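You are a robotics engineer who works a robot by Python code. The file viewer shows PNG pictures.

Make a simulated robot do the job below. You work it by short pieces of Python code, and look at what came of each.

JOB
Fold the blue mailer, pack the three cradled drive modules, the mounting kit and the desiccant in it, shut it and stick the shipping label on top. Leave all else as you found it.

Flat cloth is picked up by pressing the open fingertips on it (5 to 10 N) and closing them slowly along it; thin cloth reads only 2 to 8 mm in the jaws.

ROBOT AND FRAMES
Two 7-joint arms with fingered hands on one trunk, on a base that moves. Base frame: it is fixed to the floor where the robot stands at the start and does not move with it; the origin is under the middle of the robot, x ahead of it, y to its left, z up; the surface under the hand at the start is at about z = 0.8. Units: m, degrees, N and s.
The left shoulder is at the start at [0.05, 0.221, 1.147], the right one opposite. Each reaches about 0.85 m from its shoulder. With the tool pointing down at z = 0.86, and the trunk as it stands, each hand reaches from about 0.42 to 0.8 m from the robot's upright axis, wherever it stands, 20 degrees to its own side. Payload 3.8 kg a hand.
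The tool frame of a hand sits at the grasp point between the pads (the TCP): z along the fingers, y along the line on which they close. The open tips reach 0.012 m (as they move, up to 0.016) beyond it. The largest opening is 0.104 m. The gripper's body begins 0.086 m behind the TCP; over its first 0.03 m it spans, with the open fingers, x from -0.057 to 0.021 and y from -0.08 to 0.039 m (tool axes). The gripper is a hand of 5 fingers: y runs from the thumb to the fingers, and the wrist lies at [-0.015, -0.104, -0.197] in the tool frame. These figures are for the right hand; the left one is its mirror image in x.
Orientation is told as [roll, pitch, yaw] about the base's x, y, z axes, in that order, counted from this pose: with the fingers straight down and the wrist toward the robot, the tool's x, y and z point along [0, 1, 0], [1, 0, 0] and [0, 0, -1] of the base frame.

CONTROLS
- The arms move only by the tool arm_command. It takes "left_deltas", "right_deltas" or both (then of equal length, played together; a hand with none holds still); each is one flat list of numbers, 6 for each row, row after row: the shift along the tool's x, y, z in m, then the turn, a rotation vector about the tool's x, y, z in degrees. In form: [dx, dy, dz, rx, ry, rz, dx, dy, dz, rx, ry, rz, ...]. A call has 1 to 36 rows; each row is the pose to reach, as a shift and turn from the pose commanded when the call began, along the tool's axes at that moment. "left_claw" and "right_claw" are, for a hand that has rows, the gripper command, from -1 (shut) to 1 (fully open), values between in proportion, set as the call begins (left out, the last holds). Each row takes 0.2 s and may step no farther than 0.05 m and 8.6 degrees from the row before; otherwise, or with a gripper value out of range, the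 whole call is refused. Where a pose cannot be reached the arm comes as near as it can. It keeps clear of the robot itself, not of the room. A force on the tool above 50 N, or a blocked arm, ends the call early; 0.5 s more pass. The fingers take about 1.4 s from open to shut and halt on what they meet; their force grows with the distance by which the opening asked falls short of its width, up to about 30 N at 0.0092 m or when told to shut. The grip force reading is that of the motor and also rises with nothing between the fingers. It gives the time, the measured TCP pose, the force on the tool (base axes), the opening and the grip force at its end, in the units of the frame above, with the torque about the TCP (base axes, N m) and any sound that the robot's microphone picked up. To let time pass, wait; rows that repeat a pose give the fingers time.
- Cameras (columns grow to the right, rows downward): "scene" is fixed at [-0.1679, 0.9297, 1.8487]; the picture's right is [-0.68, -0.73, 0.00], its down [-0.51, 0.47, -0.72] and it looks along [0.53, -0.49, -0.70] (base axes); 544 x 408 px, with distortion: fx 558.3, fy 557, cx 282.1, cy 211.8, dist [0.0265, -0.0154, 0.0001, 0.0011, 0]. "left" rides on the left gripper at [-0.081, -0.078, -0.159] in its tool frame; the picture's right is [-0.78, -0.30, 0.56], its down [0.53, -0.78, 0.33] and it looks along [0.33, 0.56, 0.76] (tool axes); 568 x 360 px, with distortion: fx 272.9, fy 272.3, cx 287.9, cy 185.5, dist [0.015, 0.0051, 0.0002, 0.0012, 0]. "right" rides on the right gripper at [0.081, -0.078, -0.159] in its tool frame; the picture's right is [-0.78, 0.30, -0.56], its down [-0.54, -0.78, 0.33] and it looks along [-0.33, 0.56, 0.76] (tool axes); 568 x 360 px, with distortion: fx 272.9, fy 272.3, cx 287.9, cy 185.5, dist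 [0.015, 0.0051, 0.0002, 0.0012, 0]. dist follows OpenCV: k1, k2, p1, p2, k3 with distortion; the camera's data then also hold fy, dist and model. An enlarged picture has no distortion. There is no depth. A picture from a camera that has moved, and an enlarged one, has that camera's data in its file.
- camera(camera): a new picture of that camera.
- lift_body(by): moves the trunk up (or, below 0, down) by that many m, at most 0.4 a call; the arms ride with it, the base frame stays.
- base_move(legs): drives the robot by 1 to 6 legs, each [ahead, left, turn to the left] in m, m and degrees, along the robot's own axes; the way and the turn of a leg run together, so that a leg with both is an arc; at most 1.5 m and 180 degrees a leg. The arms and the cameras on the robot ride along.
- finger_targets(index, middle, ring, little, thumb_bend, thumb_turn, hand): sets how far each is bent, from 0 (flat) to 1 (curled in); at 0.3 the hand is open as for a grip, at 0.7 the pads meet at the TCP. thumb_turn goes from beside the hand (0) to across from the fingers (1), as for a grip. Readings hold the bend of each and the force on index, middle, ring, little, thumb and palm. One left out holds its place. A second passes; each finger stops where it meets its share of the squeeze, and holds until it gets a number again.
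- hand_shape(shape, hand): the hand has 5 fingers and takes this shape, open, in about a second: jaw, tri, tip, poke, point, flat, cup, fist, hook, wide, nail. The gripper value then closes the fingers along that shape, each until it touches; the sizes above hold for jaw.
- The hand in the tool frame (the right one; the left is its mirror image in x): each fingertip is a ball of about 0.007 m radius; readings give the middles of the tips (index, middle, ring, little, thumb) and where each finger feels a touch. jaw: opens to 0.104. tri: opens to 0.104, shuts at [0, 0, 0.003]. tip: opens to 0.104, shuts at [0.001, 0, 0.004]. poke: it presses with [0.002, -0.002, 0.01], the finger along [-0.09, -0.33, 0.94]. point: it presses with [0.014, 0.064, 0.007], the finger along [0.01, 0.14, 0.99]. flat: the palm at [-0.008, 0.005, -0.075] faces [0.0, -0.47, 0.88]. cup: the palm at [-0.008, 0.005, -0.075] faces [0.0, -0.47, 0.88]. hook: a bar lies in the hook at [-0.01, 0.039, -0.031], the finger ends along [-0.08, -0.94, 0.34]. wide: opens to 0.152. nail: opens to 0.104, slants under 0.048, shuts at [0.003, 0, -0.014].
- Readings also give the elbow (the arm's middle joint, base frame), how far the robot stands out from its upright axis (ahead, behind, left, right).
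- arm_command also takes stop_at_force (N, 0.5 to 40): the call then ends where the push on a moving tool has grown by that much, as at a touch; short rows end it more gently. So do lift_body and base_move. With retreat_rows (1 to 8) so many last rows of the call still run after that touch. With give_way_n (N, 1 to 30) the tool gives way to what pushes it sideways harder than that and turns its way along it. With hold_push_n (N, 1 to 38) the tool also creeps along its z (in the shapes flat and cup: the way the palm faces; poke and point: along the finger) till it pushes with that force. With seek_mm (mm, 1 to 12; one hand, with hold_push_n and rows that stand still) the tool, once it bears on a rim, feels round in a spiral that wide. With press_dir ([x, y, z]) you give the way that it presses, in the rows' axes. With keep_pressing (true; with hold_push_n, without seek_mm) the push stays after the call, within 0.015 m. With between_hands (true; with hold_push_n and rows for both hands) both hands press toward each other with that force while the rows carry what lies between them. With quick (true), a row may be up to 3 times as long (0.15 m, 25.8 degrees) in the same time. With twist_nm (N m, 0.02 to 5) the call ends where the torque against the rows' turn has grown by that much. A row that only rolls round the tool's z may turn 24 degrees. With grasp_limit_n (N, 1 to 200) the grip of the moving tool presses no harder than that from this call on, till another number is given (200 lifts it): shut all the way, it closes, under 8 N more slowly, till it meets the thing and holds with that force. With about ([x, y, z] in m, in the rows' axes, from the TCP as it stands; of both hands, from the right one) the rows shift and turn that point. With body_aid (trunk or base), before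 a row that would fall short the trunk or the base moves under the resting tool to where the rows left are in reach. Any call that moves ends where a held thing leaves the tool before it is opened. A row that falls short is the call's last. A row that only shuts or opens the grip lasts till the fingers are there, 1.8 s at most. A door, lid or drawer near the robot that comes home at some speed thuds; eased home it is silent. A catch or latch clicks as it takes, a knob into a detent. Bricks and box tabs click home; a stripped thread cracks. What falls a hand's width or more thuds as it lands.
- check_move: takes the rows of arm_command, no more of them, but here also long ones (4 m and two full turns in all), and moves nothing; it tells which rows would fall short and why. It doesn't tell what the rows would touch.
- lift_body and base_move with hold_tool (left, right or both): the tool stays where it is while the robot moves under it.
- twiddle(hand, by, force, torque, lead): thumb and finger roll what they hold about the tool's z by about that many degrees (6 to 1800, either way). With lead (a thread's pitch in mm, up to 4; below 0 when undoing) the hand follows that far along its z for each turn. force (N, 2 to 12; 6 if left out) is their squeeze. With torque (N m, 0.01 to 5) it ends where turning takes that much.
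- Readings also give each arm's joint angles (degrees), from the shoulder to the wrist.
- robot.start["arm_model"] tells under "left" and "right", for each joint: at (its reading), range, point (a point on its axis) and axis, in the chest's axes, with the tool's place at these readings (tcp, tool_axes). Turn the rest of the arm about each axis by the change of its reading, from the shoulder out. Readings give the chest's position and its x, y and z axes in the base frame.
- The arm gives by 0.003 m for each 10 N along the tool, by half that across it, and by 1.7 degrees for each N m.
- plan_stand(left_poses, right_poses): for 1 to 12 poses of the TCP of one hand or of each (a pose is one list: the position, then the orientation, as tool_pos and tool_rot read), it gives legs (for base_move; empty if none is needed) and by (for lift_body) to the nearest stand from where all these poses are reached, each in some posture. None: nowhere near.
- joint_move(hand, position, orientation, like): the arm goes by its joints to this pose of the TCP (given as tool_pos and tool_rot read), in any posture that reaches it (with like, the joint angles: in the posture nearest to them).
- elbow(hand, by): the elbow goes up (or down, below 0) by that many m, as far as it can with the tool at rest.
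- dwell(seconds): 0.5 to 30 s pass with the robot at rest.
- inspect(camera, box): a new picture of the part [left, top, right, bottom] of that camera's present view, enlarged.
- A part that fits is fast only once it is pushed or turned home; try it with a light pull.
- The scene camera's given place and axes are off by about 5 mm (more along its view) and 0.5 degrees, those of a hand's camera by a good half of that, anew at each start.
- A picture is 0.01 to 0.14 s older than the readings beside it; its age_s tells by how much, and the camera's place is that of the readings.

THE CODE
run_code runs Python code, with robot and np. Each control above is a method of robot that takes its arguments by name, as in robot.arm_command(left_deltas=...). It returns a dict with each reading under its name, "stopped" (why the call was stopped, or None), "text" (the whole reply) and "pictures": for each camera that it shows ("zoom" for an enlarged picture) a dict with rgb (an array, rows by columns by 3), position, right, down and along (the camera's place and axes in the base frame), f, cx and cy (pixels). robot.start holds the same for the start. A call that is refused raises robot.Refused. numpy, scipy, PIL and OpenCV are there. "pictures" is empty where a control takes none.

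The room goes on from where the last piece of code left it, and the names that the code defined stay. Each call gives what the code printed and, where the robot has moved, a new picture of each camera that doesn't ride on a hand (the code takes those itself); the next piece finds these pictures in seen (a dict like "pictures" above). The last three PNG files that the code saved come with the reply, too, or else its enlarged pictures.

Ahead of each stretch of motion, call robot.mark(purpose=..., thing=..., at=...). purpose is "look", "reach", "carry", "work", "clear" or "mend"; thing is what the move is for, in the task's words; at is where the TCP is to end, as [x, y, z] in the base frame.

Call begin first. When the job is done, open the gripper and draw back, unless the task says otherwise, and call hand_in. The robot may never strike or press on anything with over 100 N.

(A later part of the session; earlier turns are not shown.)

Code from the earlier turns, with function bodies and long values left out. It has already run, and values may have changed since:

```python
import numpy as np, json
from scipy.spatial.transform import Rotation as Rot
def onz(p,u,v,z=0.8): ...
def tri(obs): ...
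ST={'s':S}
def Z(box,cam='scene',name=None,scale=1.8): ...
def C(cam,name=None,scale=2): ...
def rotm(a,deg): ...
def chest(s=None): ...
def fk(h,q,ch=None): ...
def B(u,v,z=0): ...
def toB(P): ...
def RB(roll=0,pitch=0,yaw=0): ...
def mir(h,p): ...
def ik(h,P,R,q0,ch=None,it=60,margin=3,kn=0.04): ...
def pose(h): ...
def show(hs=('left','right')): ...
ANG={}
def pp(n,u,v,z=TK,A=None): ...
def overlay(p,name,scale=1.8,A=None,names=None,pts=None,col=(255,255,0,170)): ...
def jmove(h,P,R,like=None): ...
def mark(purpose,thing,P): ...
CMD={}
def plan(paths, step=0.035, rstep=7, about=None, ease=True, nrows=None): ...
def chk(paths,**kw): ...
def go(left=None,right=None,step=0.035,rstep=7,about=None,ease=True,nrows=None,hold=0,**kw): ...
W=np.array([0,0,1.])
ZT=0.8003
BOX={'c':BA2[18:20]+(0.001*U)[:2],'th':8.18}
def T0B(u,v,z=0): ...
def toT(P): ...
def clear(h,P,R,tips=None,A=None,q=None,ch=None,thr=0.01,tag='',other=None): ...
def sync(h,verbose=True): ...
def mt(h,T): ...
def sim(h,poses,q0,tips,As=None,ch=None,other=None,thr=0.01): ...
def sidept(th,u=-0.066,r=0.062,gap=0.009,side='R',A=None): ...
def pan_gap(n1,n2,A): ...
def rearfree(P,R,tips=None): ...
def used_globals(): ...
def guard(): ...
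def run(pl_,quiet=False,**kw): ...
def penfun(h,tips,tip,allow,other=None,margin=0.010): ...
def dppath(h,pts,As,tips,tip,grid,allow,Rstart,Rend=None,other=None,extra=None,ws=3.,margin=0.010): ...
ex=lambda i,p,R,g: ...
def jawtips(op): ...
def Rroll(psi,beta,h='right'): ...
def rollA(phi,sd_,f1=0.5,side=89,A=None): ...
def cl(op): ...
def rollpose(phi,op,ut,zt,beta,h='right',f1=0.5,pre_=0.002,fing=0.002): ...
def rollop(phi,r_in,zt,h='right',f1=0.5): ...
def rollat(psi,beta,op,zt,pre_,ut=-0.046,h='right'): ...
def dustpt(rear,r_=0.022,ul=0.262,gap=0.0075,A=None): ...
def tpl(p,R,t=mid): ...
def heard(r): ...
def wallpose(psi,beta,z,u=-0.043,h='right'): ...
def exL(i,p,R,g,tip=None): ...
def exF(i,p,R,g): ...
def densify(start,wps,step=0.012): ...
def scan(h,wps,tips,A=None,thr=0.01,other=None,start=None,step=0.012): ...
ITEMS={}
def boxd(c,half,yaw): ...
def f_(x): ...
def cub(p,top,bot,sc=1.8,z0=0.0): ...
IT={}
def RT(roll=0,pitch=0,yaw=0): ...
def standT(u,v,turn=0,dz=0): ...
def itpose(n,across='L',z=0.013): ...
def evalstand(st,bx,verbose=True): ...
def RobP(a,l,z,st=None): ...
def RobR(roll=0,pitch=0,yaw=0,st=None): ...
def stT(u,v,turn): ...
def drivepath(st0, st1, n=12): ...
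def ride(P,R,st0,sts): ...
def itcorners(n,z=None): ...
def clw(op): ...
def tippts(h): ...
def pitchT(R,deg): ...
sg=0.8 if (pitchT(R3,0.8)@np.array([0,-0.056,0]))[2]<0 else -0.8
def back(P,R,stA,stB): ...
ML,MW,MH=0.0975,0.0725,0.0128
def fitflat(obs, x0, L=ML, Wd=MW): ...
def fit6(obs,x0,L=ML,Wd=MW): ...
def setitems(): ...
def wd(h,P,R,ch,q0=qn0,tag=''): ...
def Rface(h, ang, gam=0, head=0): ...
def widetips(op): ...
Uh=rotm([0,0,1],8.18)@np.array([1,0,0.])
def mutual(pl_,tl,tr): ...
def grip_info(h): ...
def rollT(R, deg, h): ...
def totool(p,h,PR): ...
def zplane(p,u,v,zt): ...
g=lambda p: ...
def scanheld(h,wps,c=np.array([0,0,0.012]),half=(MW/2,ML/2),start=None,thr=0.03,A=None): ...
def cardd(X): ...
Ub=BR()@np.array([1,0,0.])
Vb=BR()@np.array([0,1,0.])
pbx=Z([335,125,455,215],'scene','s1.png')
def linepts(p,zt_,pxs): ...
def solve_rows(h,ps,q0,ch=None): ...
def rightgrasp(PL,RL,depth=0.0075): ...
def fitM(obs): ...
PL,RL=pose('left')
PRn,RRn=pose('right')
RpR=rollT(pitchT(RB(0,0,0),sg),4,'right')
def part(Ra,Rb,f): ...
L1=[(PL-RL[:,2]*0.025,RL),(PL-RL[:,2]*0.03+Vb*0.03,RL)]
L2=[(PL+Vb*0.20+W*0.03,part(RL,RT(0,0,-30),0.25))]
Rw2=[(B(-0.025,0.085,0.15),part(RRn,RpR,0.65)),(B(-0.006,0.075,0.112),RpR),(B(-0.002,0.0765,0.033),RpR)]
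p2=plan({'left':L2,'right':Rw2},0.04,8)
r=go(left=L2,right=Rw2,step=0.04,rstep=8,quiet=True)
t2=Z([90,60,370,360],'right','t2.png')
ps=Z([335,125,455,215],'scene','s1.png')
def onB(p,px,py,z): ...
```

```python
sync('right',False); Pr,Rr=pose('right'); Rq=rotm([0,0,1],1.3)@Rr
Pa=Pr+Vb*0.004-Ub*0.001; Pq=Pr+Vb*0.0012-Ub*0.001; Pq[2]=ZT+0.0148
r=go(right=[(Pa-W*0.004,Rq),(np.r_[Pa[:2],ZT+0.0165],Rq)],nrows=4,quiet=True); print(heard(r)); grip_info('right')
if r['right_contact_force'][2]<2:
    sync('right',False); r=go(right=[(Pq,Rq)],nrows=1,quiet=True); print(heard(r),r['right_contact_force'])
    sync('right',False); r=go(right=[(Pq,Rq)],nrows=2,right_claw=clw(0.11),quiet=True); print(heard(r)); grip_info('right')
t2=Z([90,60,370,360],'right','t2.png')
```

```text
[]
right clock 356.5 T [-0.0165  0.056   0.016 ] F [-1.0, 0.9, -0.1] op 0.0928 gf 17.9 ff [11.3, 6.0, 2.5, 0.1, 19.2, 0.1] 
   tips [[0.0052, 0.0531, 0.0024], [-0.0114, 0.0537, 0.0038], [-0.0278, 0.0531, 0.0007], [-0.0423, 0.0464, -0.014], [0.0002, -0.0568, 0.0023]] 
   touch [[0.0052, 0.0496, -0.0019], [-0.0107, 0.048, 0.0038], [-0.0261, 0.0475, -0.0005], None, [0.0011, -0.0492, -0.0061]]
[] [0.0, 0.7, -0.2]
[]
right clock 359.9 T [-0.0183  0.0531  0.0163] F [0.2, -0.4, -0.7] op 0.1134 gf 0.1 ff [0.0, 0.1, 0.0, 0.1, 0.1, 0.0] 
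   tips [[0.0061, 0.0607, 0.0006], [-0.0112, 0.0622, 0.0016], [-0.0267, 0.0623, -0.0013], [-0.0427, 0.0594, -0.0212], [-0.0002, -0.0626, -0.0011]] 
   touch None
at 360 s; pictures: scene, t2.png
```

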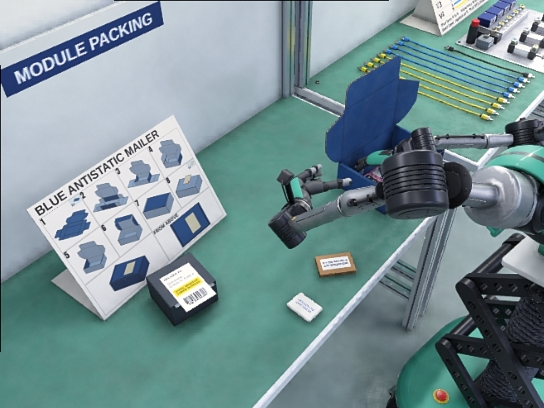

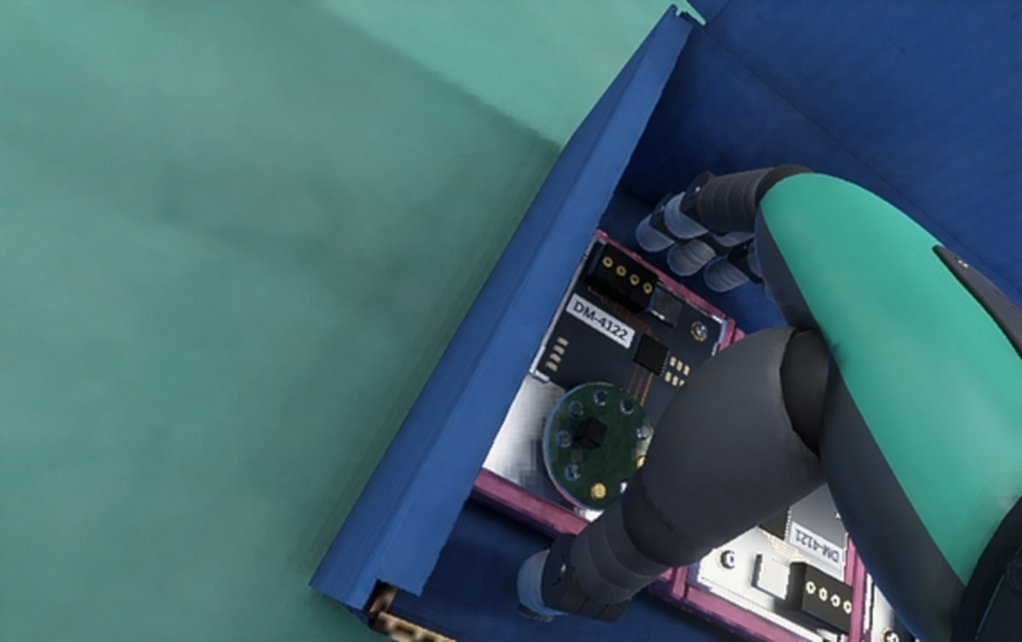

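```python
ch=chest()
def sols(h,P,R,ch,n=40,seed=0):
    rs=np.random.RandomState(seed); out=[]
    for i in range(n):
        q0=np.array([rs.uniform(-40,70),rs.uniform(0,100),rs.uniform(-70,70),rs.uniform(70,135),rs.uniform(-30,130),rs.uniform(-110,-20),rs.uniform(-100,100)])
        q,ep,er,pts=ik(h,P,R,q0,ch,it=50,kn=0.0)
        if ep<0.001 and er<0.5 and q[5]<0: out.append((pts[3][2],q,toT(pts[3])))
    out.sort(key=lambda t:t[0]); return out
for n,yw in (('kit',-41.7),('kit',48.3),('kit',138.3),('des',84.9),('des',-5.1),('des',-95.1)):
    o=sols('left',IT[n]['c']+W*0.013,RT(0,0,yw),ch); print(n,yw,len(o))
    for k in sorted(set([0,len(o)//4,len(o)//2])):
        if o: print('    ',np.round(o[k][1]).astype(int),np.round(o[k][2],2))
print(ST['s']['left_joint angles'])
```

```text
kit -41.7 36
     [   9   -4   42  126   34 -109  -59] [-0.4   0.26  0.05]
     [-12  23  32 126  57 -87 -38] [-0.47  0.4   0.09]
     [-21  35  31 126  64 -75 -31] [-0.48  0.45  0.13]
kit 48.3 38
     [ -5  -3  12 137 -26 -95  37] [-0.46  0.26  0.06]
     [ -1 -20  17 137 -35 -87  23] [-0.45  0.17  0.07]
     [ -10   34    3  137   -2 -103   70] [-0.44  0.43  0.11]
kit 138.3 9
     [  97   64 -112  106   90 -105 -169] [-0.23  0.48  0.33]
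     [  97   64 -112  106   90 -105 -169] [-0.23  0.48  0.33]
     [  97   64 -112  106   90 -105 -169] [-0.23  0.48  0.33]
des 84.9 35
     [   8   -2   33  124  -34 -101   48] [-0.4   0.27  0.05]
     [  -4   18   25  124  -15 -110   67] [-0.43  0.37  0.07]
     [  -9   31   22  124   -2 -111   80] [-0.44  0.43  0.1 ]
des -5.1 37
     [  7   2  59 122  31 -98 -43] [-0.41  0.29  0.06]
     [-17  19  50 122  49 -81 -23] [-0.5   0.39  0.09]
     [-25  26  49 122  54 -73 -17] [-0.52  0.43  0.12]
des -95.1 37
     [  -2   47   33   87   84 -112  -99] [-0.39  0.49  0.16]
     [  -8   53   31   87   91 -106  -98] [-0.4   0.5   0.18]
     [ -19   63   30   87  102  -96 -100] [-0.41  0.53  0.23]
[-13.0, 125.2, -26.1, 100.7, 43.5, 67.0, 146.9]
at 360 s; pictures: none, as the robot has not moved
```

```python
qa=np.array(ST['s']['left_joint angles']); Pk,Rk=itpose('kit','W',0.013)
def jsim(h,qa,qb,tips,n=10,thr=0.05):
    for t in np.linspace(0,1,n+1):
        q=qa+(qb-qa)*t; P,R,pts,_=fk(h,q,ch); X,r_=clear(h,P,R,mt(h,tips),None,q,ch,thr,f'{t:.1f} T{np.round(toT(P),2)} w{np.round(toT(pts[5]),2)}')
for zh in (0.07,0.15):
    qb,ep,er,pts=ik('left',Pk+W*zh,Rk,[-15,35,32,128,60,-88,-30],ch,it=60,kn=0.0); print(np.round(qb),ep)
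    jsim('left',qa,qb,widetips(0.095))
```

```text
[-11.  34.  36. 131.  66. -90. -27.] 3.011094738675118e-12
    0.0 T[-0.03  0.29  0.22] w[-0.07  0.51  0.25] left 
    0.1 T[0.   0.27 0.2 ] w[-0.07  0.48  0.23] left 
    0.2 T[0.03 0.25 0.17] w[-0.07  0.45  0.21] left 
    0.3 T[0.06 0.24 0.16] w[-0.07  0.42  0.21] left 
    0.4 T[0.07 0.25 0.15] w[-0.08  0.4   0.22] left 
    0.5 T[0.07 0.25 0.13] w[-0.08  0.38  0.23] left 
    0.6 T[0.06 0.27 0.12] w[-0.09  0.38  0.24] left 
    0.7 T[0.04 0.29 0.11] w[-0.1   0.38  0.26] left 
    0.8 T[0.  0.3 0.1] w[-0.12  0.39  0.27] left 
    0.9 T[-0.04  0.32  0.09] w[-0.14  0.41  0.28] left 
    1.0 T[-0.09  0.34  0.08] w[-0.16  0.42  0.28] left 
[ -2.  42.  40. 132.  75. -99. -17.] 3.657540227413682e-09
    0.0 T[-0.03  0.29  0.22] w[-0.07  0.51  0.25] left 
    0.1 T[0.01 0.27 0.21] w[-0.07  0.47  0.24] left 
    0.2 T[0.05 0.25 0.19] w[-0.06  0.44  0.23] left 
    0.3 T[0.07 0.24 0.19] w[-0.06  0.41  0.24] left 
    0.4 T[0.09 0.24 0.19] w[-0.07  0.39  0.26] left 
    0.5 T[0.09 0.25 0.18] w[-0.07  0.38  0.28] left 
    0.6 T[0.07 0.26 0.18] w[-0.08  0.38  0.3 ] left 
    0.7 T[0.05 0.28 0.18] w[-0.09  0.38  0.32] left 
    0.8 T[0.01 0.3  0.17] w[-0.11  0.39  0.34] left 
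    0.9 T[-0.04  0.32  0.17] w[-0.13  0.4   0.35] left 
    1.0 T[-0.09  0.34  0.16] w[-0.16  0.42  0.36] left
at 360 s; pictures: none, as the robot has not moved
```

```python
IT['m3'].update(c=B(-0.003,0.0755,0.003),yaw=BOX['th']); ITEMS['m3']=boxd(IT['m3']['c']+W*0.013,[ML/2,MW/2,0.013],BOX['th'])
def dustpose(h,A,op=0.06,a=0.115,r_=0.052,gam=25,ang=None,gap=0.0075,head=0):
    n='dustR' if h=='right' else 'dustL'; s=-1 if h=='right' else 1
    X=pp(n,0.1603+a,s*(0.1167+r_),-gap,A); th=A['lid']+A['rear']-90
    R=Rface(h,th if ang is None else ang,gam if h=='right' else -gam,head*(-s))
    return X-R@mir(h,jawtips(op)[4]),R
Pw,Rw_=dustpose('right',ANG,gap=0.02); Pw=Pw-Vb*0.06; print(toB(Pw))
sync('right',False); Pr,Rr=pose('right')
Rw=[(Pr+W*0.03-Ub*0.002,Rr),(Pr+W*0.085-Ub*0.01-Vb*0.005,Rr),(B(-0.025,0.02,0.125),part(Rr,Rw_,0.08)),(B(-0.025,-0.15,0.165),part(Rr,Rw_,0.55)),(B(0.02,-0.26,0.19),part(Rr,Rw_,0.9)),(Pw,Rw_)]
scan('right',Rw,widetips(0.11),thr=0.025); sim('right',Rw,ST['s']['right_joint angles'],widetips(0.11))
chk({'right':Rw},step=0.045,rstep=8.3);
```

```text
[ 0.1252 -0.2391  0.1953]
  scan right 38 {'base': 'middletip 15 @0', 'front': 'thumbtip 6 @4', 'rear': 'middle 7 @0', 'lid': 'middle 11 @2', 'TABLE': 'middletip 18 @0', 'm1': 'littletip 15 @0', 'm3': 'thumbdist 4 @0', 'dustR': 'indextip 2 @23'}
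    0 q[ 54  11 -65 102  15 -90  65] e0.000/0 w[-0.11  0.05  0.24] right rear:middle 9
    1 q[ 59  11 -62 107  19 -97  65] e0.000/0 w[-0.12  0.04  0.3 ] right 
    2 q[ 56  22 -56 119  26 -96  65] e0.000/0 w[-0.13 -0.03  0.32] right 
    3 q[ 27  61 -17 126  69 -58  52] e0.000/0 w[-0.13 -0.28  0.31] right dustR:middle 7
    4 q[ 20  58  -2 101 106 -57  22] e0.000/0 w[-0.08 -0.44  0.28] right 
    5 q[ 48  43 -18  75 101 -61  18] e0.000/0 w[ 0.02 -0.42  0.27] right 
CHECK 14 every row is in reach
right fingertips at the last pose, as now bent (base frame): [[0.693, -0.355, 1.0], [0.694, -0.361, 0.984], [0.695, -0.372, 0.971], [0.691, -0.396, 0.965], [0.569, -0.363, 0.997]]
at 360 s; pictures: scene
```

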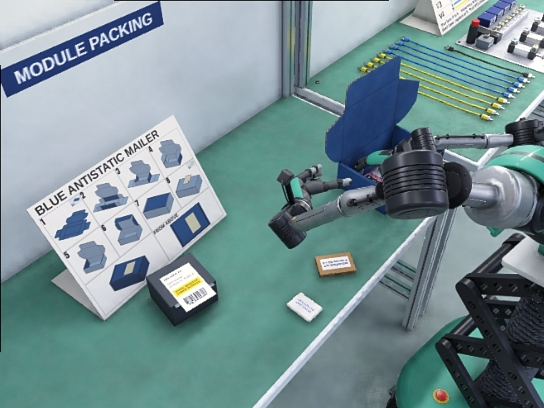

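```python
Rw=[(Pr+W*0.03-Ub*0.002,Rr),(Pr+W*0.085-Ub*0.01-Vb*0.005,Rr),(B(-0.028,0.02,0.125),part(Rr,Rw_,0.08)),(B(-0.05,-0.15,0.165),part(Rr,Rw_,0.5)),(B(-0.01,-0.265,0.19),part(Rr,Rw_,0.85)),(Pw-Vb*0.015,Rw_)]
scan('right',Rw,widetips(0.11),thr=0.03)
mark('clear','drive module',Rw[-1][0])
r=go(right=Rw,step=0.045,rstep=8.3,quiet=True); print(heard(r)); show('right')
mark('reach','mounting kit',Pk)
qb,ep,er,pts=ik('left',Pk+W*0.06,Rk,[-15,35,32,128,60,-88,-30],ch,it=60,kn=0.0)
r=jmove('left',Pk+W*0.06,Rk,qb); CMD.pop('left',None); show('left')
a=Z([180,80,440,360],'left'); overlay(a,'m3o.png',1.8,names=[],pts=itcorners('kit')+tippts('left'))
pbx=Z([335,125,455,215],'scene','s1.png')
pk=Z([275,215,385,330],'scene'); overlay(pk,'s1o.png',1.8,names=[],pts=itcorners('kit')+itcorners('des')+tippts('left'))
```

```text
scan right 41 {'base': 'middletip 15 @0', 'front': 'thumbtip 6 @4', 'rear': 'middle 7 @0', 'lid': 'middle 11 @2', 'erL': 'index 30 @0', 'spL': 'index 27 @0', 'inL': 'index 25 @0', 'TABLE': 'middletip 18 @0', 'm1': 'littletip 15 @0', 'm3': 'thumbdist 4 @0', 'dustR': 'middle 26 @21'}
[]
right tcpB [ 0.1283 -0.2532  0.196 ] rpyB [64.8  0.6  0.1] F [0.1 0.1 0.5] open 0.1134 ff [0.0, 0.0, 0.1, 0.0, 0.0, 0.0] q [ 47.  36.  -8.  72.  94. -69.  16.]
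    idx [ 0.1891 -0.25    0.2006] mid [ 0.1904 -0.2565  0.1845] thumb [ 0.0658 -0.2544  0.1969]
left tcpB [-0.1077  0.3539  0.0737] rpyB [ -0.1   0.1 -35.2] F [-0.2 -0.6  0.2] open 0.097 ff [0.0, 0.0, 0.0, 0.0, 0.1, 0.0] q [-13.  34.  36. 130.  66. -88. -27.]
    idx [-0.0678  0.3179  0.0695] mid [-0.0574  0.331   0.0688] thumb [-0.1535  0.3865  0.0707]
at 368 s; pictures: scene, m3o.png, s1.png, s1o.png
```

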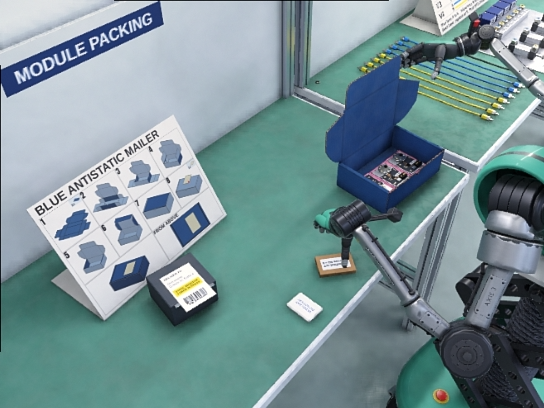

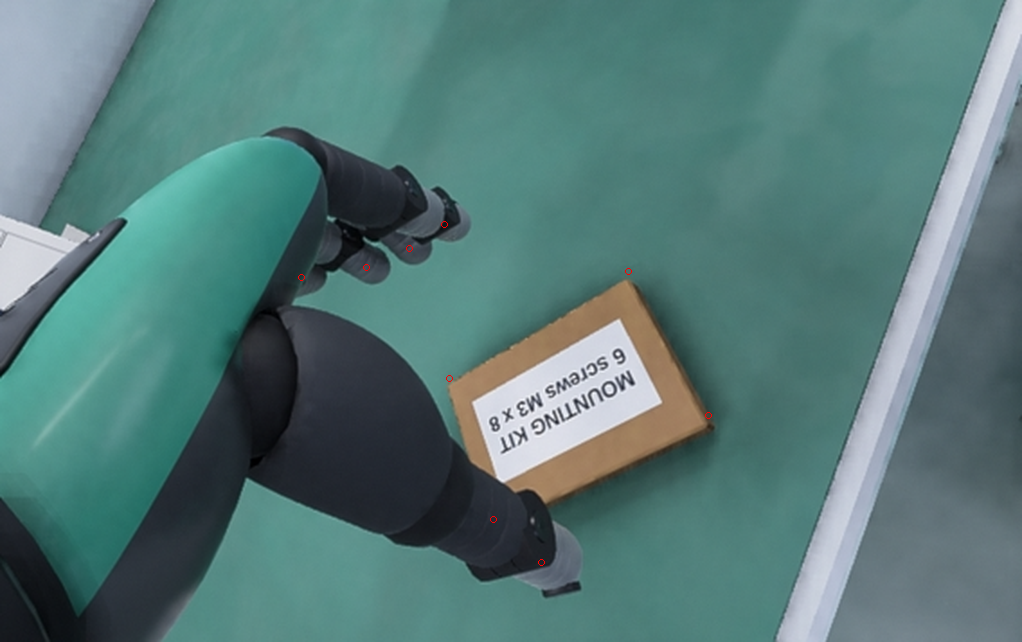

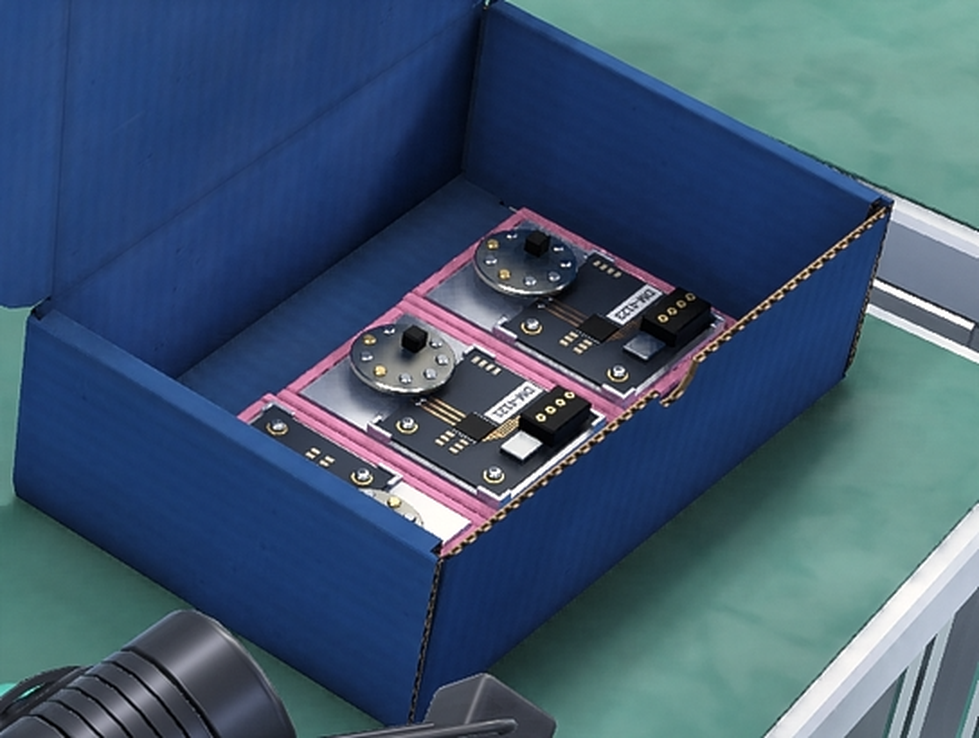

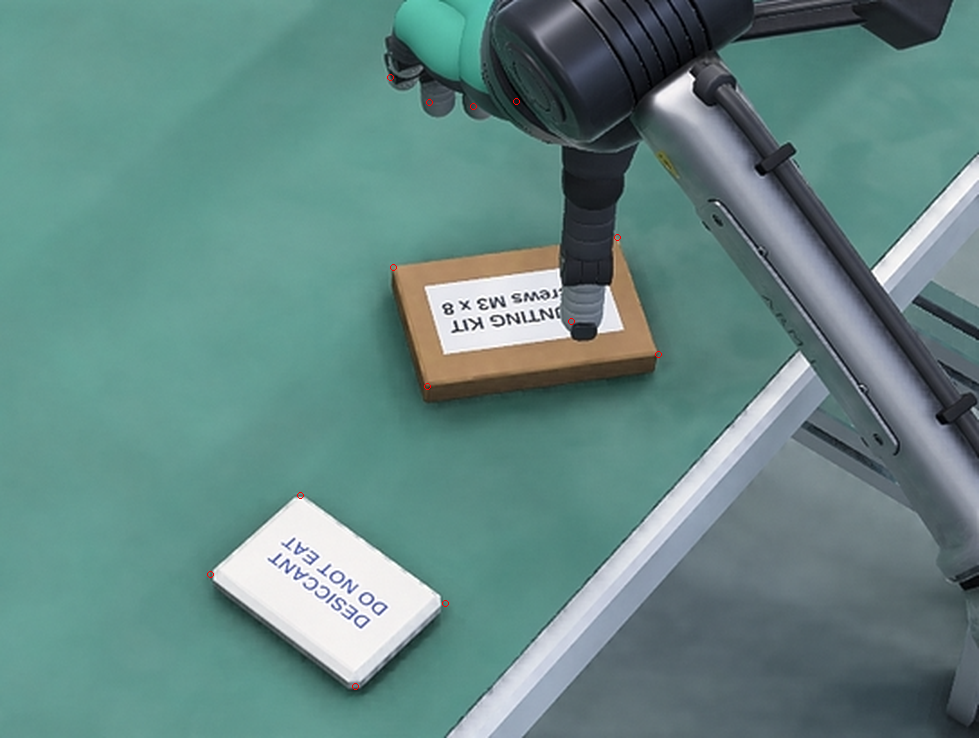

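```python
Rkg=rollT(pitchT(Rk,sg),3,'left'); G=IT['kit']['c']+W*0.0122-Rk[:,1]*0.002
sync('left',False)
r=go(left=[(G+W*0.02,Rkg),(G,Rkg)],nrows=4,left_claw=clw(0.08),quiet=True); print(heard(r)); grip_info('left')
sync('left',False)
r=go(left=[(G,Rkg)],nrows=3,left_claw=clw(0.05),grasp_limit_n=12,quiet=True); print(heard(r)); grip_info('left')
t0=Z([200,120,420,360],'left','t0.png')
for nm,px,py,z in (('m1 shaft',415,331,0.035),('m2 shaft',537,237,0.035),('m1 disc',402,357,0.028),('m2 disc',526,260,0.028),('m1 term',535,425,0.0285),('m1 term',577,400,0.0285),('m2 term',662,319,0.0285)): print(nm,onB(pbx,px,py,z))
```

```text
[]
left clock 368.8 T [-0.094   0.3413  0.0125] F [0.7, 1.0, -0.1] op 0.0804 gf 0.1 ff [0.1, 0.0, 0.0, 0.0, 0.0, 0.0] 
   tips [[-0.0059, 0.0451, 0.0044], [0.011, 0.0464, 0.0045], [0.0277, 0.0481, -0.0001], [0.0425, 0.0494, -0.0157], [0.0007, -0.0433, 0.004]] 
   touch None
[]
left clock 369.9 T [-0.094   0.3416  0.0121] F [-0.5, -0.3, 0.7] op 0.0546 gf 12.0 ff [4.1, 2.8, 1.7, 0.0, 8.8, 0.1] 
   tips [[-0.0057, 0.0346, 0.0044], [0.0111, 0.0344, 0.0045], [0.0285, 0.0329, 0.001], [0.0422, 0.0322, -0.012], [-0.0014, -0.0358, 0.0033]] 
   touch [[-0.0063, 0.0289, 0.0039], [0.0112, 0.0285, 0.0037], [0.0277, 0.0274, -0.0002], None, [-0.0008, -0.0307, 0.0031]]
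m1 shaft [ 0.0178 -0.0051  0.035 ]
m2 shaft [ 0.019  -0.0775  0.035 ]
m1 disc [0.0169 0.002  0.028 ]
m2 disc [ 0.0185 -0.072   0.028 ]
m1 term [-0.0376 -0.0009  0.0285]
m1 term [-0.04   -0.0218  0.0285]
m2 term [-0.0352 -0.0785  0.0285]
at 370 s; pictures: scene, t0.png
```

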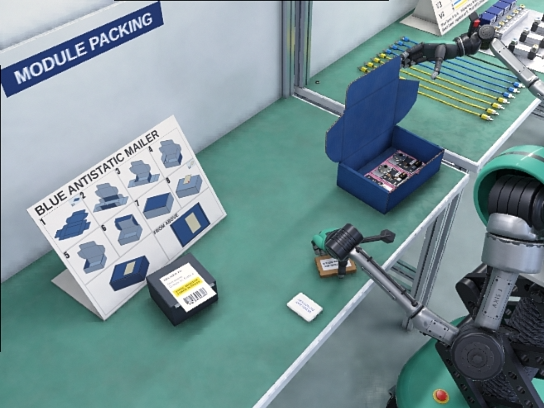

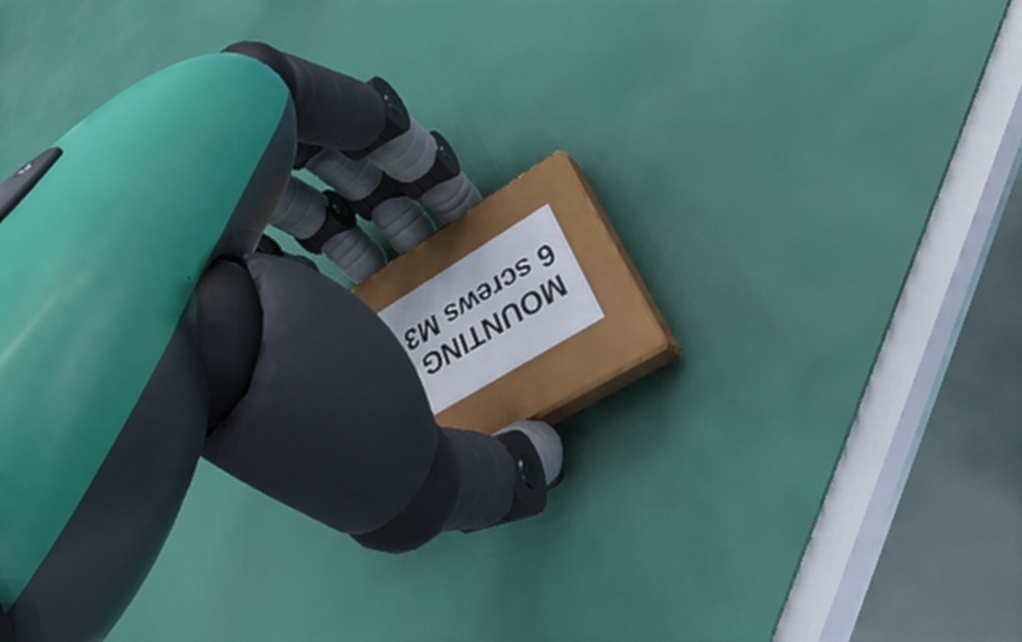

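```python
ITEMS.pop('kit',None)
sync('left',False); Pl,Rl=pose('left'); Rp=rollT(pitchT(RB(0,0,0),sg),3,'left')
Lw=[(Pl+W*0.025+Uh*0.005,Rl),(B(-0.045,0.24,0.105),part(Rl,Rp,0.45)),(B(-0.015,0.11,0.112),part(Rl,Rp,0.85)),(B(-0.012,-0.02,0.10),Rp),(B(-0.012,-0.049,0.07),Rp),(B(-0.012,-0.051,0.046),Rp)]
GT=mt('left',np.array(ST['s']['left_fingertips']))
scan('left',Lw,GT,thr=0.025,other=('right',*pose('right'),None)); scanheld('left',Lw,half=(0.0445,0.03))
ck=chk({'left':Lw},step=0.04,rstep=8)
if 'every row' in ck['text']:
    mark('carry','mounting kit',B(-0.012,-0.051,0.036))
    r=go(left=Lw,step=0.04,rstep=8,quiet=True); print(heard(r)); grip_info('left'); show('left')
    a=Z([200,60,480,360],'left','t1.png'); ps=Z([335,125,455,215],'scene','s1.png')
```

```text
scan left 38 {'TABLE': 'middletip 13 @0', 'sideL': 'middletip 20 @20', 'spL': 'middletip 19 @20', 'inL': 'indextip 21 @19', 'front': 'thumb 17 @37', 'm2': 'middletip 5 @37', 'm1': 'middletip 6 @37'}
  held {'sideL': '15 @36', 'spL': '13 @36', 'inL': '14 @36', 'efL': '20 @36', 'front': '27 @25', 'erL': '24 @36', 'efR': '27 @55', 'erR': '27 @55', 'inR': '23 @55', 'm2': '4 @55', 'm1': '2 @55', 'sideR': '30 @55'}
CHECK 14 every row is in reach
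left fingertips at the last pose, as now bent (base frame): [[0.524, -0.181, 0.845], [0.523, -0.164, 0.844], [0.521, -0.147, 0.846], [0.52, -0.132, 0.858], [0.453, -0.178, 0.845]]
  off target left [0.0035 0.0025 0.0019]
[]
left clock 373.2 T [-0.04   -0.0704  0.0479] F [-0.3, 0.9, -1.4] op 0.0532 gf 10.6 ff [4.4, 3.8, 1.7, 0.0, 9.8, 0.0] 
   tips [[-0.0057, 0.0346, 0.0044], [0.0111, 0.0344, 0.0045], [0.0281, 0.0333, 0.0003], [0.0419, 0.0303, -0.0121], [0.0002, -0.0352, 0.0035]] 
   touch [[-0.0062, 0.0294, 0.0043], [0.0112, 0.0289, 0.0052], [0.0264, 0.0278, 0.0006], None, [0.0, -0.0308, 0.003]]
left tcpB [-0.0085 -0.0485  0.0479] rpyB [-3.1 -0.6  0.3] F [-0.3  0.9 -1.4] open 0.0532 ff [4.4, 3.8, 1.7, 0.0, 9.8, 0.0] q [ 48.  12. -59. 106.   8. -96.  65.]
    idx [ 0.0262 -0.0542  0.0442] mid [ 0.0259 -0.0375  0.0432] thumb [-0.0437 -0.0486  0.044 ]
at 373 s; pictures: scene, t1.png, s1.png
```

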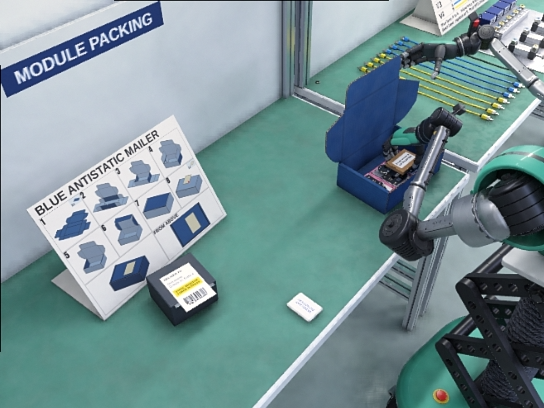

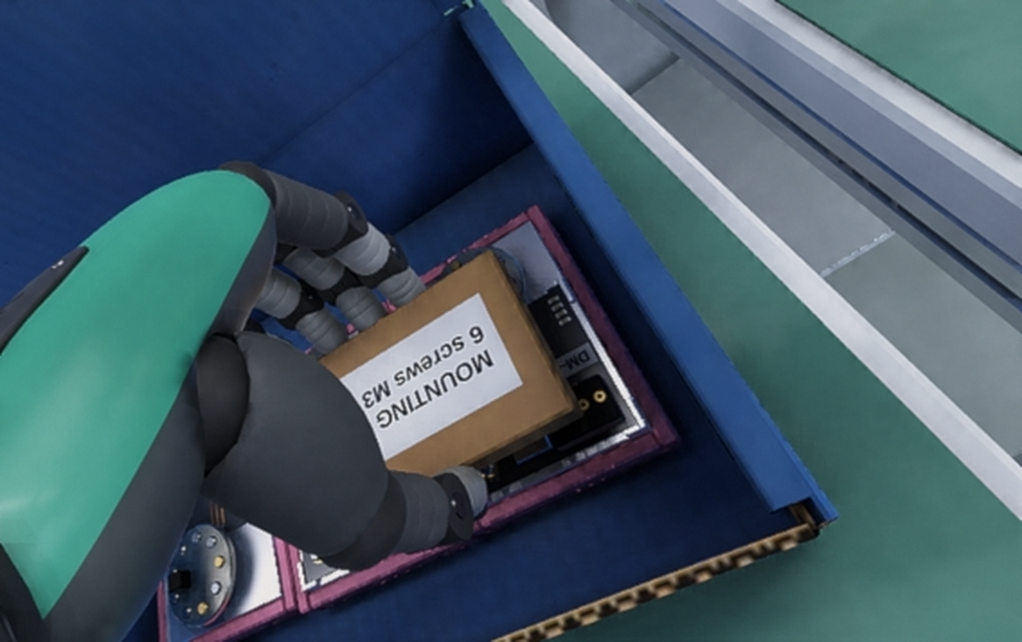

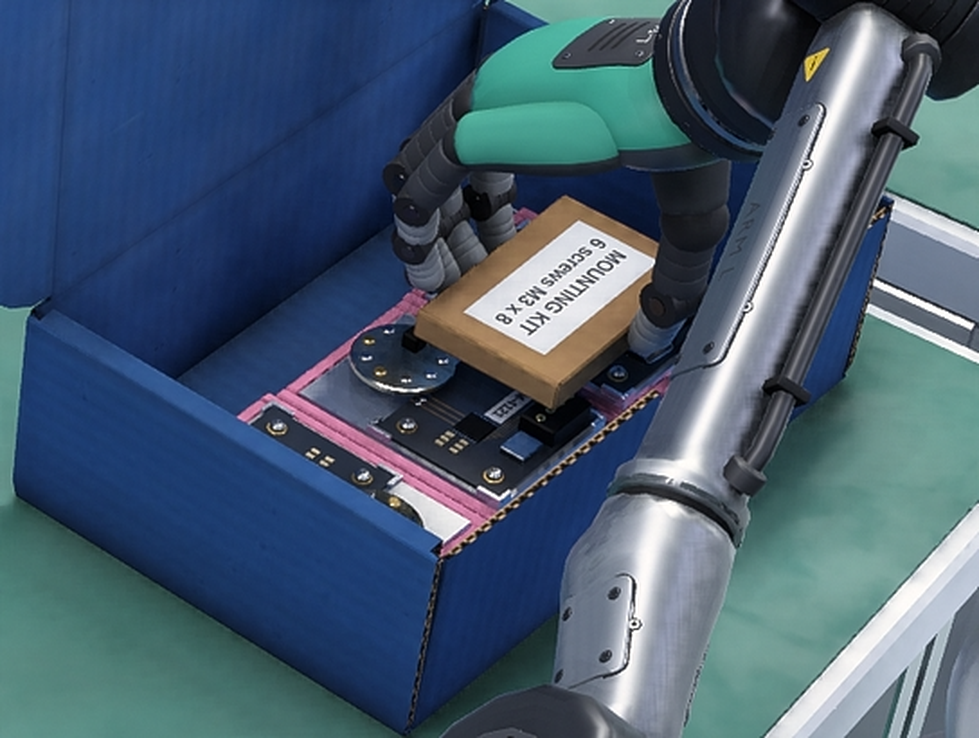

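```python
sync('left',False); Pl,Rl=pose('left')
Pa=B(-0.0145,-0.0495,0.044)
r=run({'left':[(Pa,Rl)]+[(Pa-W*0.004*k,Rl) for k in range(1,5)]},stop_at_force=2.5,quiet=True); print(heard(r)); grip_info('left')
sync('left',False); Pl,Rl=pose('left')
r=go(left=[(Pl,Rl)],nrows=1,left_claw=clw(0.075),quiet=True); print(heard(r)); grip_info('left')
a=Z([200,60,480,360],'left','t1.png'); ps=Z([335,125,455,215],'scene','s1.png')
```

```text
["stopped in row 4 (left hand): the force on the tool changed by as much as was asked; the commanded pose now lies on the row's line, as far along as the tool got"]
left clock 374.6 T [-0.045  -0.0697  0.039 ] F [-0.5, 0.0, -0.1] op 0.0532 gf 10.2 ff [4.7, 3.8, 1.9, 0.1, 10.4, 0.0] 
   tips [[-0.0057, 0.0346, 0.0044], [0.0111, 0.0344, 0.0045], [0.0273, 0.0349, -0.0002], [0.0419, 0.0303, -0.0121], [0.0002, -0.0352, 0.0035]] 
   touch [[-0.0062, 0.0287, 0.0041], [0.0107, 0.0283, 0.0041], [0.0275, 0.0277, 0.0002], None, [-0.0007, -0.0308, 0.0029]]
[]
left clock 375.2 T [-0.0445 -0.0698  0.039 ] F [-0.4, -0.5, 0.5] op 0.057 gf 0.0 ff [0.2, 0.2, 0.1, 0.1, 0.6, 0.1] 
   tips [[-0.0067, 0.0352, 0.0038], [0.0107, 0.0351, 0.0043], [0.0277, 0.0356, -0.0003], [0.0419, 0.0307, -0.0124], [0.0002, -0.0382, 0.0031]] 
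   touch [None, None, None, None, [0.0004, -0.0307, 0.0035]]
at 376 s; pictures: scene, t1.png, s1.png
```

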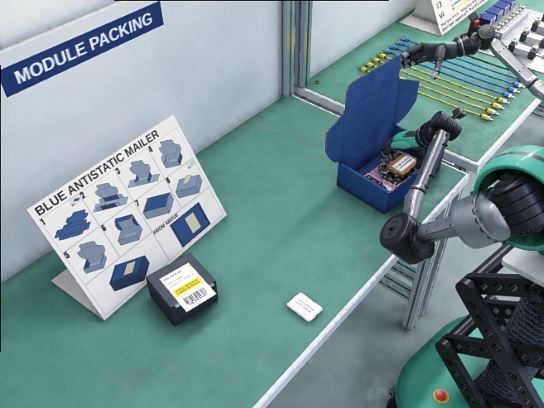

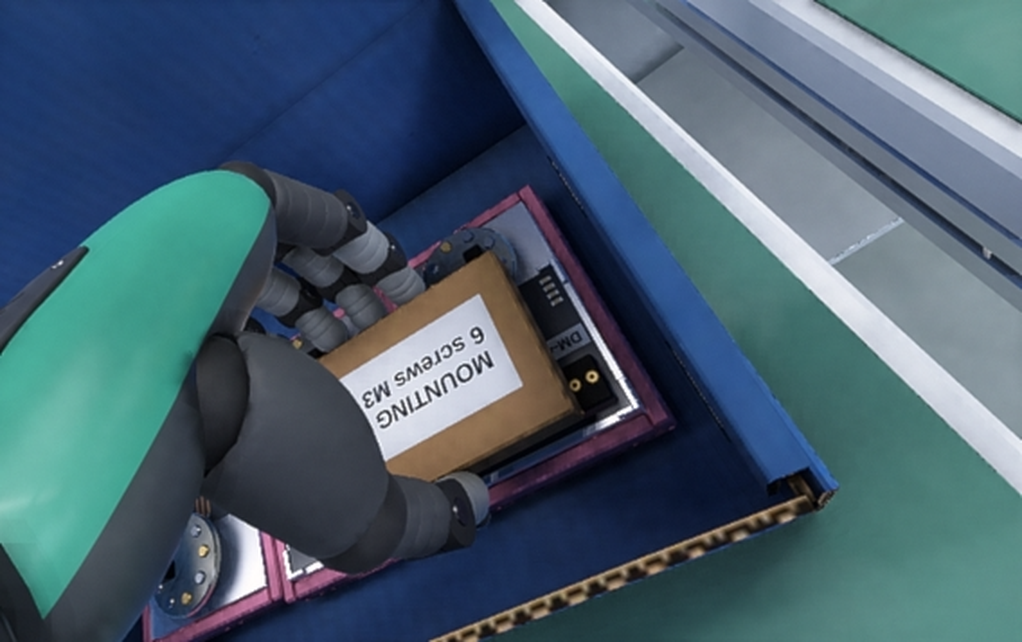

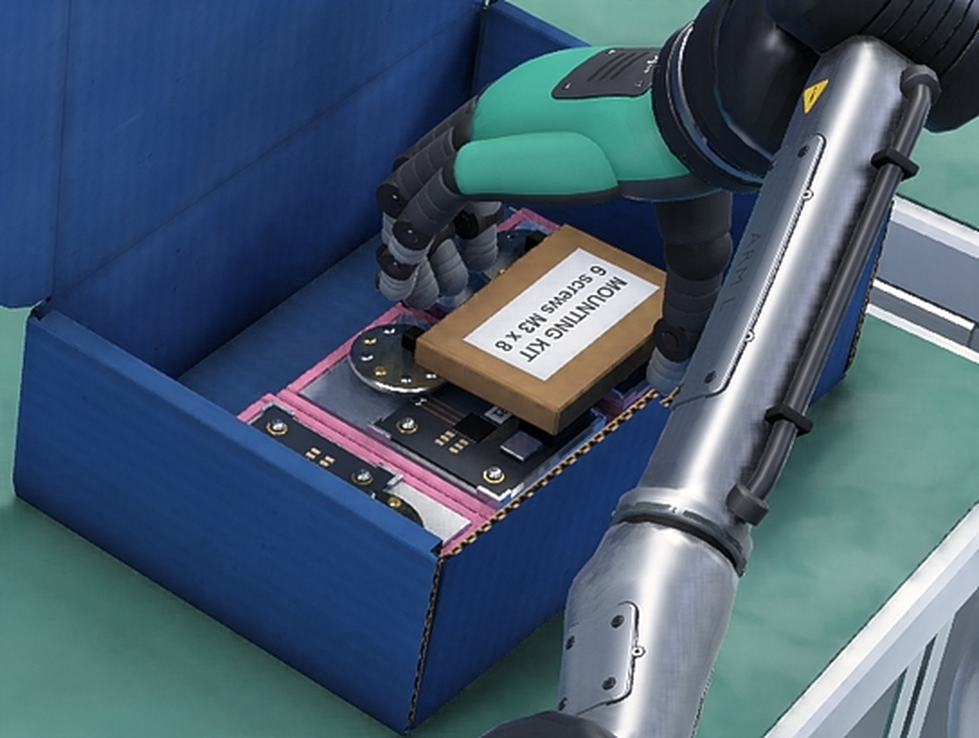

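```python
ITEMS['kit']=boxd(B(-0.0145,-0.047,0.033),[0.03,0.045,0.006],BOX['th'])
ch=chest(); sync('left',False); Pl,Rl=pose('left')
Pd=IT['des']['c']+W*0.012
up=[(Pl+W*0.04,Rl),(B(-0.025,-0.01,0.125),Rl),(B(-0.03,0.10,0.14),Rl)]
qa=solve_rows('left',densify(pose('left'),up,0.03),ST['s']['left_joint angles'])[-1][0]; print(np.round(qa))
for yw,q0 in ((-5.1,[-17,25,50,124,52,-85,-20]),(84.9,[-4,25,25,126,-10,-112,70]),(84.9,[-15,60,15,126,25,-100,90])):
    Rd=RT(0,0,yw); qb,ep,er,pts=ik('left',Pd+W*0.04,Rd,q0,ch,it=60,kn=0.0); print(yw,np.round(qb),ep,np.round(toT(pts[3]),2))
    jsim('left',qa,qb,widetips(0.075),n=6,thr=0.03)
    o=solve_rows('left',densify(pose('left'),up+[(T0B(-0.07,0.33,0.11),part(Rl,Rd,0.6)),(Pd+W*0.04,Rd)],0.03),ST['s']['left_joint angles']); print('rows ->',np.round(o[-1][0]),np.round(toT(o[-1][3][3]),2))
```

```text
[  45.   35.  -39.  131.   27. -104.   57.]
-5.1 [-17.  23.  53. 125.  52. -85. -18.] 3.998273894755922e-13 [-0.49  0.41  0.11]
    0.0 T[-0.04  0.08  0.14] w[-0.15  0.12  0.33] left 
    0.2 T[-0.03  0.11  0.14] w[-0.12  0.16  0.33] left 
    0.3 T[-0.02  0.16  0.12] w[-0.1   0.22  0.32] left 
    0.5 T[-0.02  0.22  0.11] w[-0.1   0.29  0.3 ] left 
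    0.7 T[-0.03  0.3   0.08] w[-0.12  0.37  0.27] left 
    0.8 T[-0.06  0.39  0.06] w[-0.16  0.44  0.25] left 
    1.0 T[-0.11  0.49  0.05] w[-0.21  0.51  0.25] left 
rows -> [-36.  35.  54. 125.  62. -70.  -8.] [-0.53  0.47  0.17]
84.9 [   6.   10.   30.  127.  -26. -112.   52.] 2.044244904458032e-09 [-0.4   0.32  0.06]
    0.0 T[-0.04  0.08  0.14] w[-0.15  0.12  0.33] left 
    0.2 T[-0.01  0.11  0.16] w[-0.13  0.14  0.35] left dustL:middle 25
    0.3 T[0.02 0.17 0.17] w[-0.12  0.18  0.35] left dustL:indextip 24
    0.5 T[0.03 0.24 0.16] w[-0.1   0.23  0.33] left 
    0.7 T[0.01 0.32 0.13] w[-0.1   0.28  0.31] left 
    0.8 T[-0.03  0.41  0.09] w[-0.11  0.33  0.28] left 
    1.0 T[-0.11  0.49  0.05] w[-0.13  0.39  0.25] left 
rows -> [ -26.   60.   27.  127.   28. -111.  106.] [-0.43  0.53  0.22]
84.9 [ -23.   57.   26.  127.   26. -112.  103.] 5.889733954413286e-10 [-0.43  0.52  0.21]
    0.0 T[-0.04  0.08  0.14] w[-0.15  0.12  0.33] left 
    0.2 T[-0.04  0.14  0.11] w[-0.13  0.16  0.31] left sideL:thumbtip 26; spL:thumbtip 25
    0.3 T[-0.04  0.21  0.08] w[-0.12  0.21  0.29] left 
    0.5 T[-0.05  0.28  0.05] w[-0.11  0.26  0.27] left TABLE:middletip 27
    0.7 T[-0.07  0.36  0.04] w[-0.12  0.31  0.25] left TABLE:middletip 16
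    0.8 T[-0.09  0.43  0.04] w[-0.13  0.35  0.25] left TABLE:middletip 19
    1.0 T[-0.11  0.49  0.05] w[-0.13  0.39  0.25] left 
rows -> [ -26.   60.   27.  127.   28. -111.  106.] [-0.43  0.53  0.22]
at 376 s; pictures: scene
```

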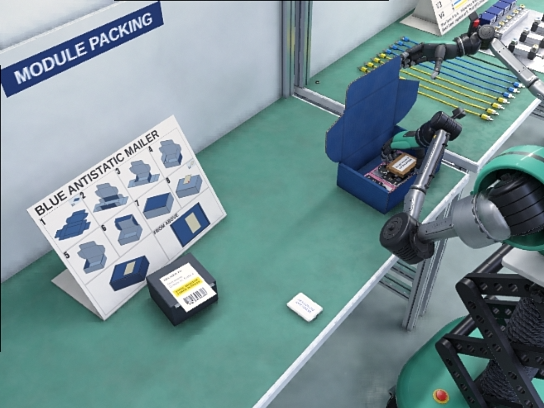

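```python
Rd=rollT(pitchT(RT(0,0,-5.1),sg),3,'left')
Lw=[(Pl+W*0.035,Rl),(B(-0.02,0.0,0.108),Rl),(B(-0.025,0.17,0.115),Rl),(T0B(-0.085,0.40,0.075),Rd),(Pd+W*0.03,Rd),(Pd+W*0.018,Rd)]
scan('left',Lw,widetips(0.09),thr=0.02)
ck=chk({'left':Lw},step=0.045,rstep=8)
mark('reach','desiccant',Pd)
r=go(left=Lw,step=0.045,rstep=8,left_claw=clw(0.088),quiet=True); print(heard(r)); grip_info('left'); show('left'); print(toT(np.array(r['left_elbow'])))
a=Z([200,120,420,360],'left'); overlay(a,'m3o.png',1.8,names=[],pts=itcorners('des')+tippts('left'))
pk=Z([265,265,345,335],'scene'); overlay(pk,'s1o.png',1.8,names=[],pts=itcorners('des')+tippts('left'))
```

```text
scan left 41 {'front': 'thumbtip 9 @3', 'm2': 'middletip 10 @0', 'm1': 'middletip 10 @0', 'kit': 'thumbtip 15 @0', 'spL': 'middletip 19 @13', 'inL': 'middletip 20 @12', 'des': 'middletip 8 @40', 'TABLE': 'middletip 17 @40'}
CHECK 16 every row is in reach
left fingertips at the last pose, as now bent (base frame): [[0.38, 0.365, 0.824], [0.379, 0.382, 0.823], [0.379, 0.399, 0.826], [0.379, 0.414, 0.839], [0.292, 0.367, 0.824]]
  off target left [-0.0057  0.0028 -0.002 ]
[]
left clock 379.4 T [-0.1153  0.4919  0.028 ] F [0.4, 0.1, -0.8] op 0.0881 gf 0.0 ff [0.1, 0.1, 0.1, 0.0, 0.0, 0.1] 
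   tips [[-0.0052, 0.0517, 0.0039], [0.0111, 0.0506, 0.0046], [0.0279, 0.0521, -0.0008], [0.042, 0.0519, -0.016], [0.0005, -0.0516, 0.0034]] 
   touch None
left tcpB [-0.1476  0.5015  0.028 ] rpyB [-3.4 -0.7  1.3] F [ 0.4  0.1 -0.8] open 0.0881 ff [0.1, 0.1, 0.1, 0.0, 0.0, 0.1] q [-40.  36.  53. 121.  67. -63. -11.]
    idx [-0.0957  0.4972  0.025 ] mid [-0.0972  0.5134  0.0234] thumb [-0.1991  0.5006  0.0239]
[-0.5417  0.477   0.1863]
at 379 s; pictures: scene, m3o.png, s1o.png
```

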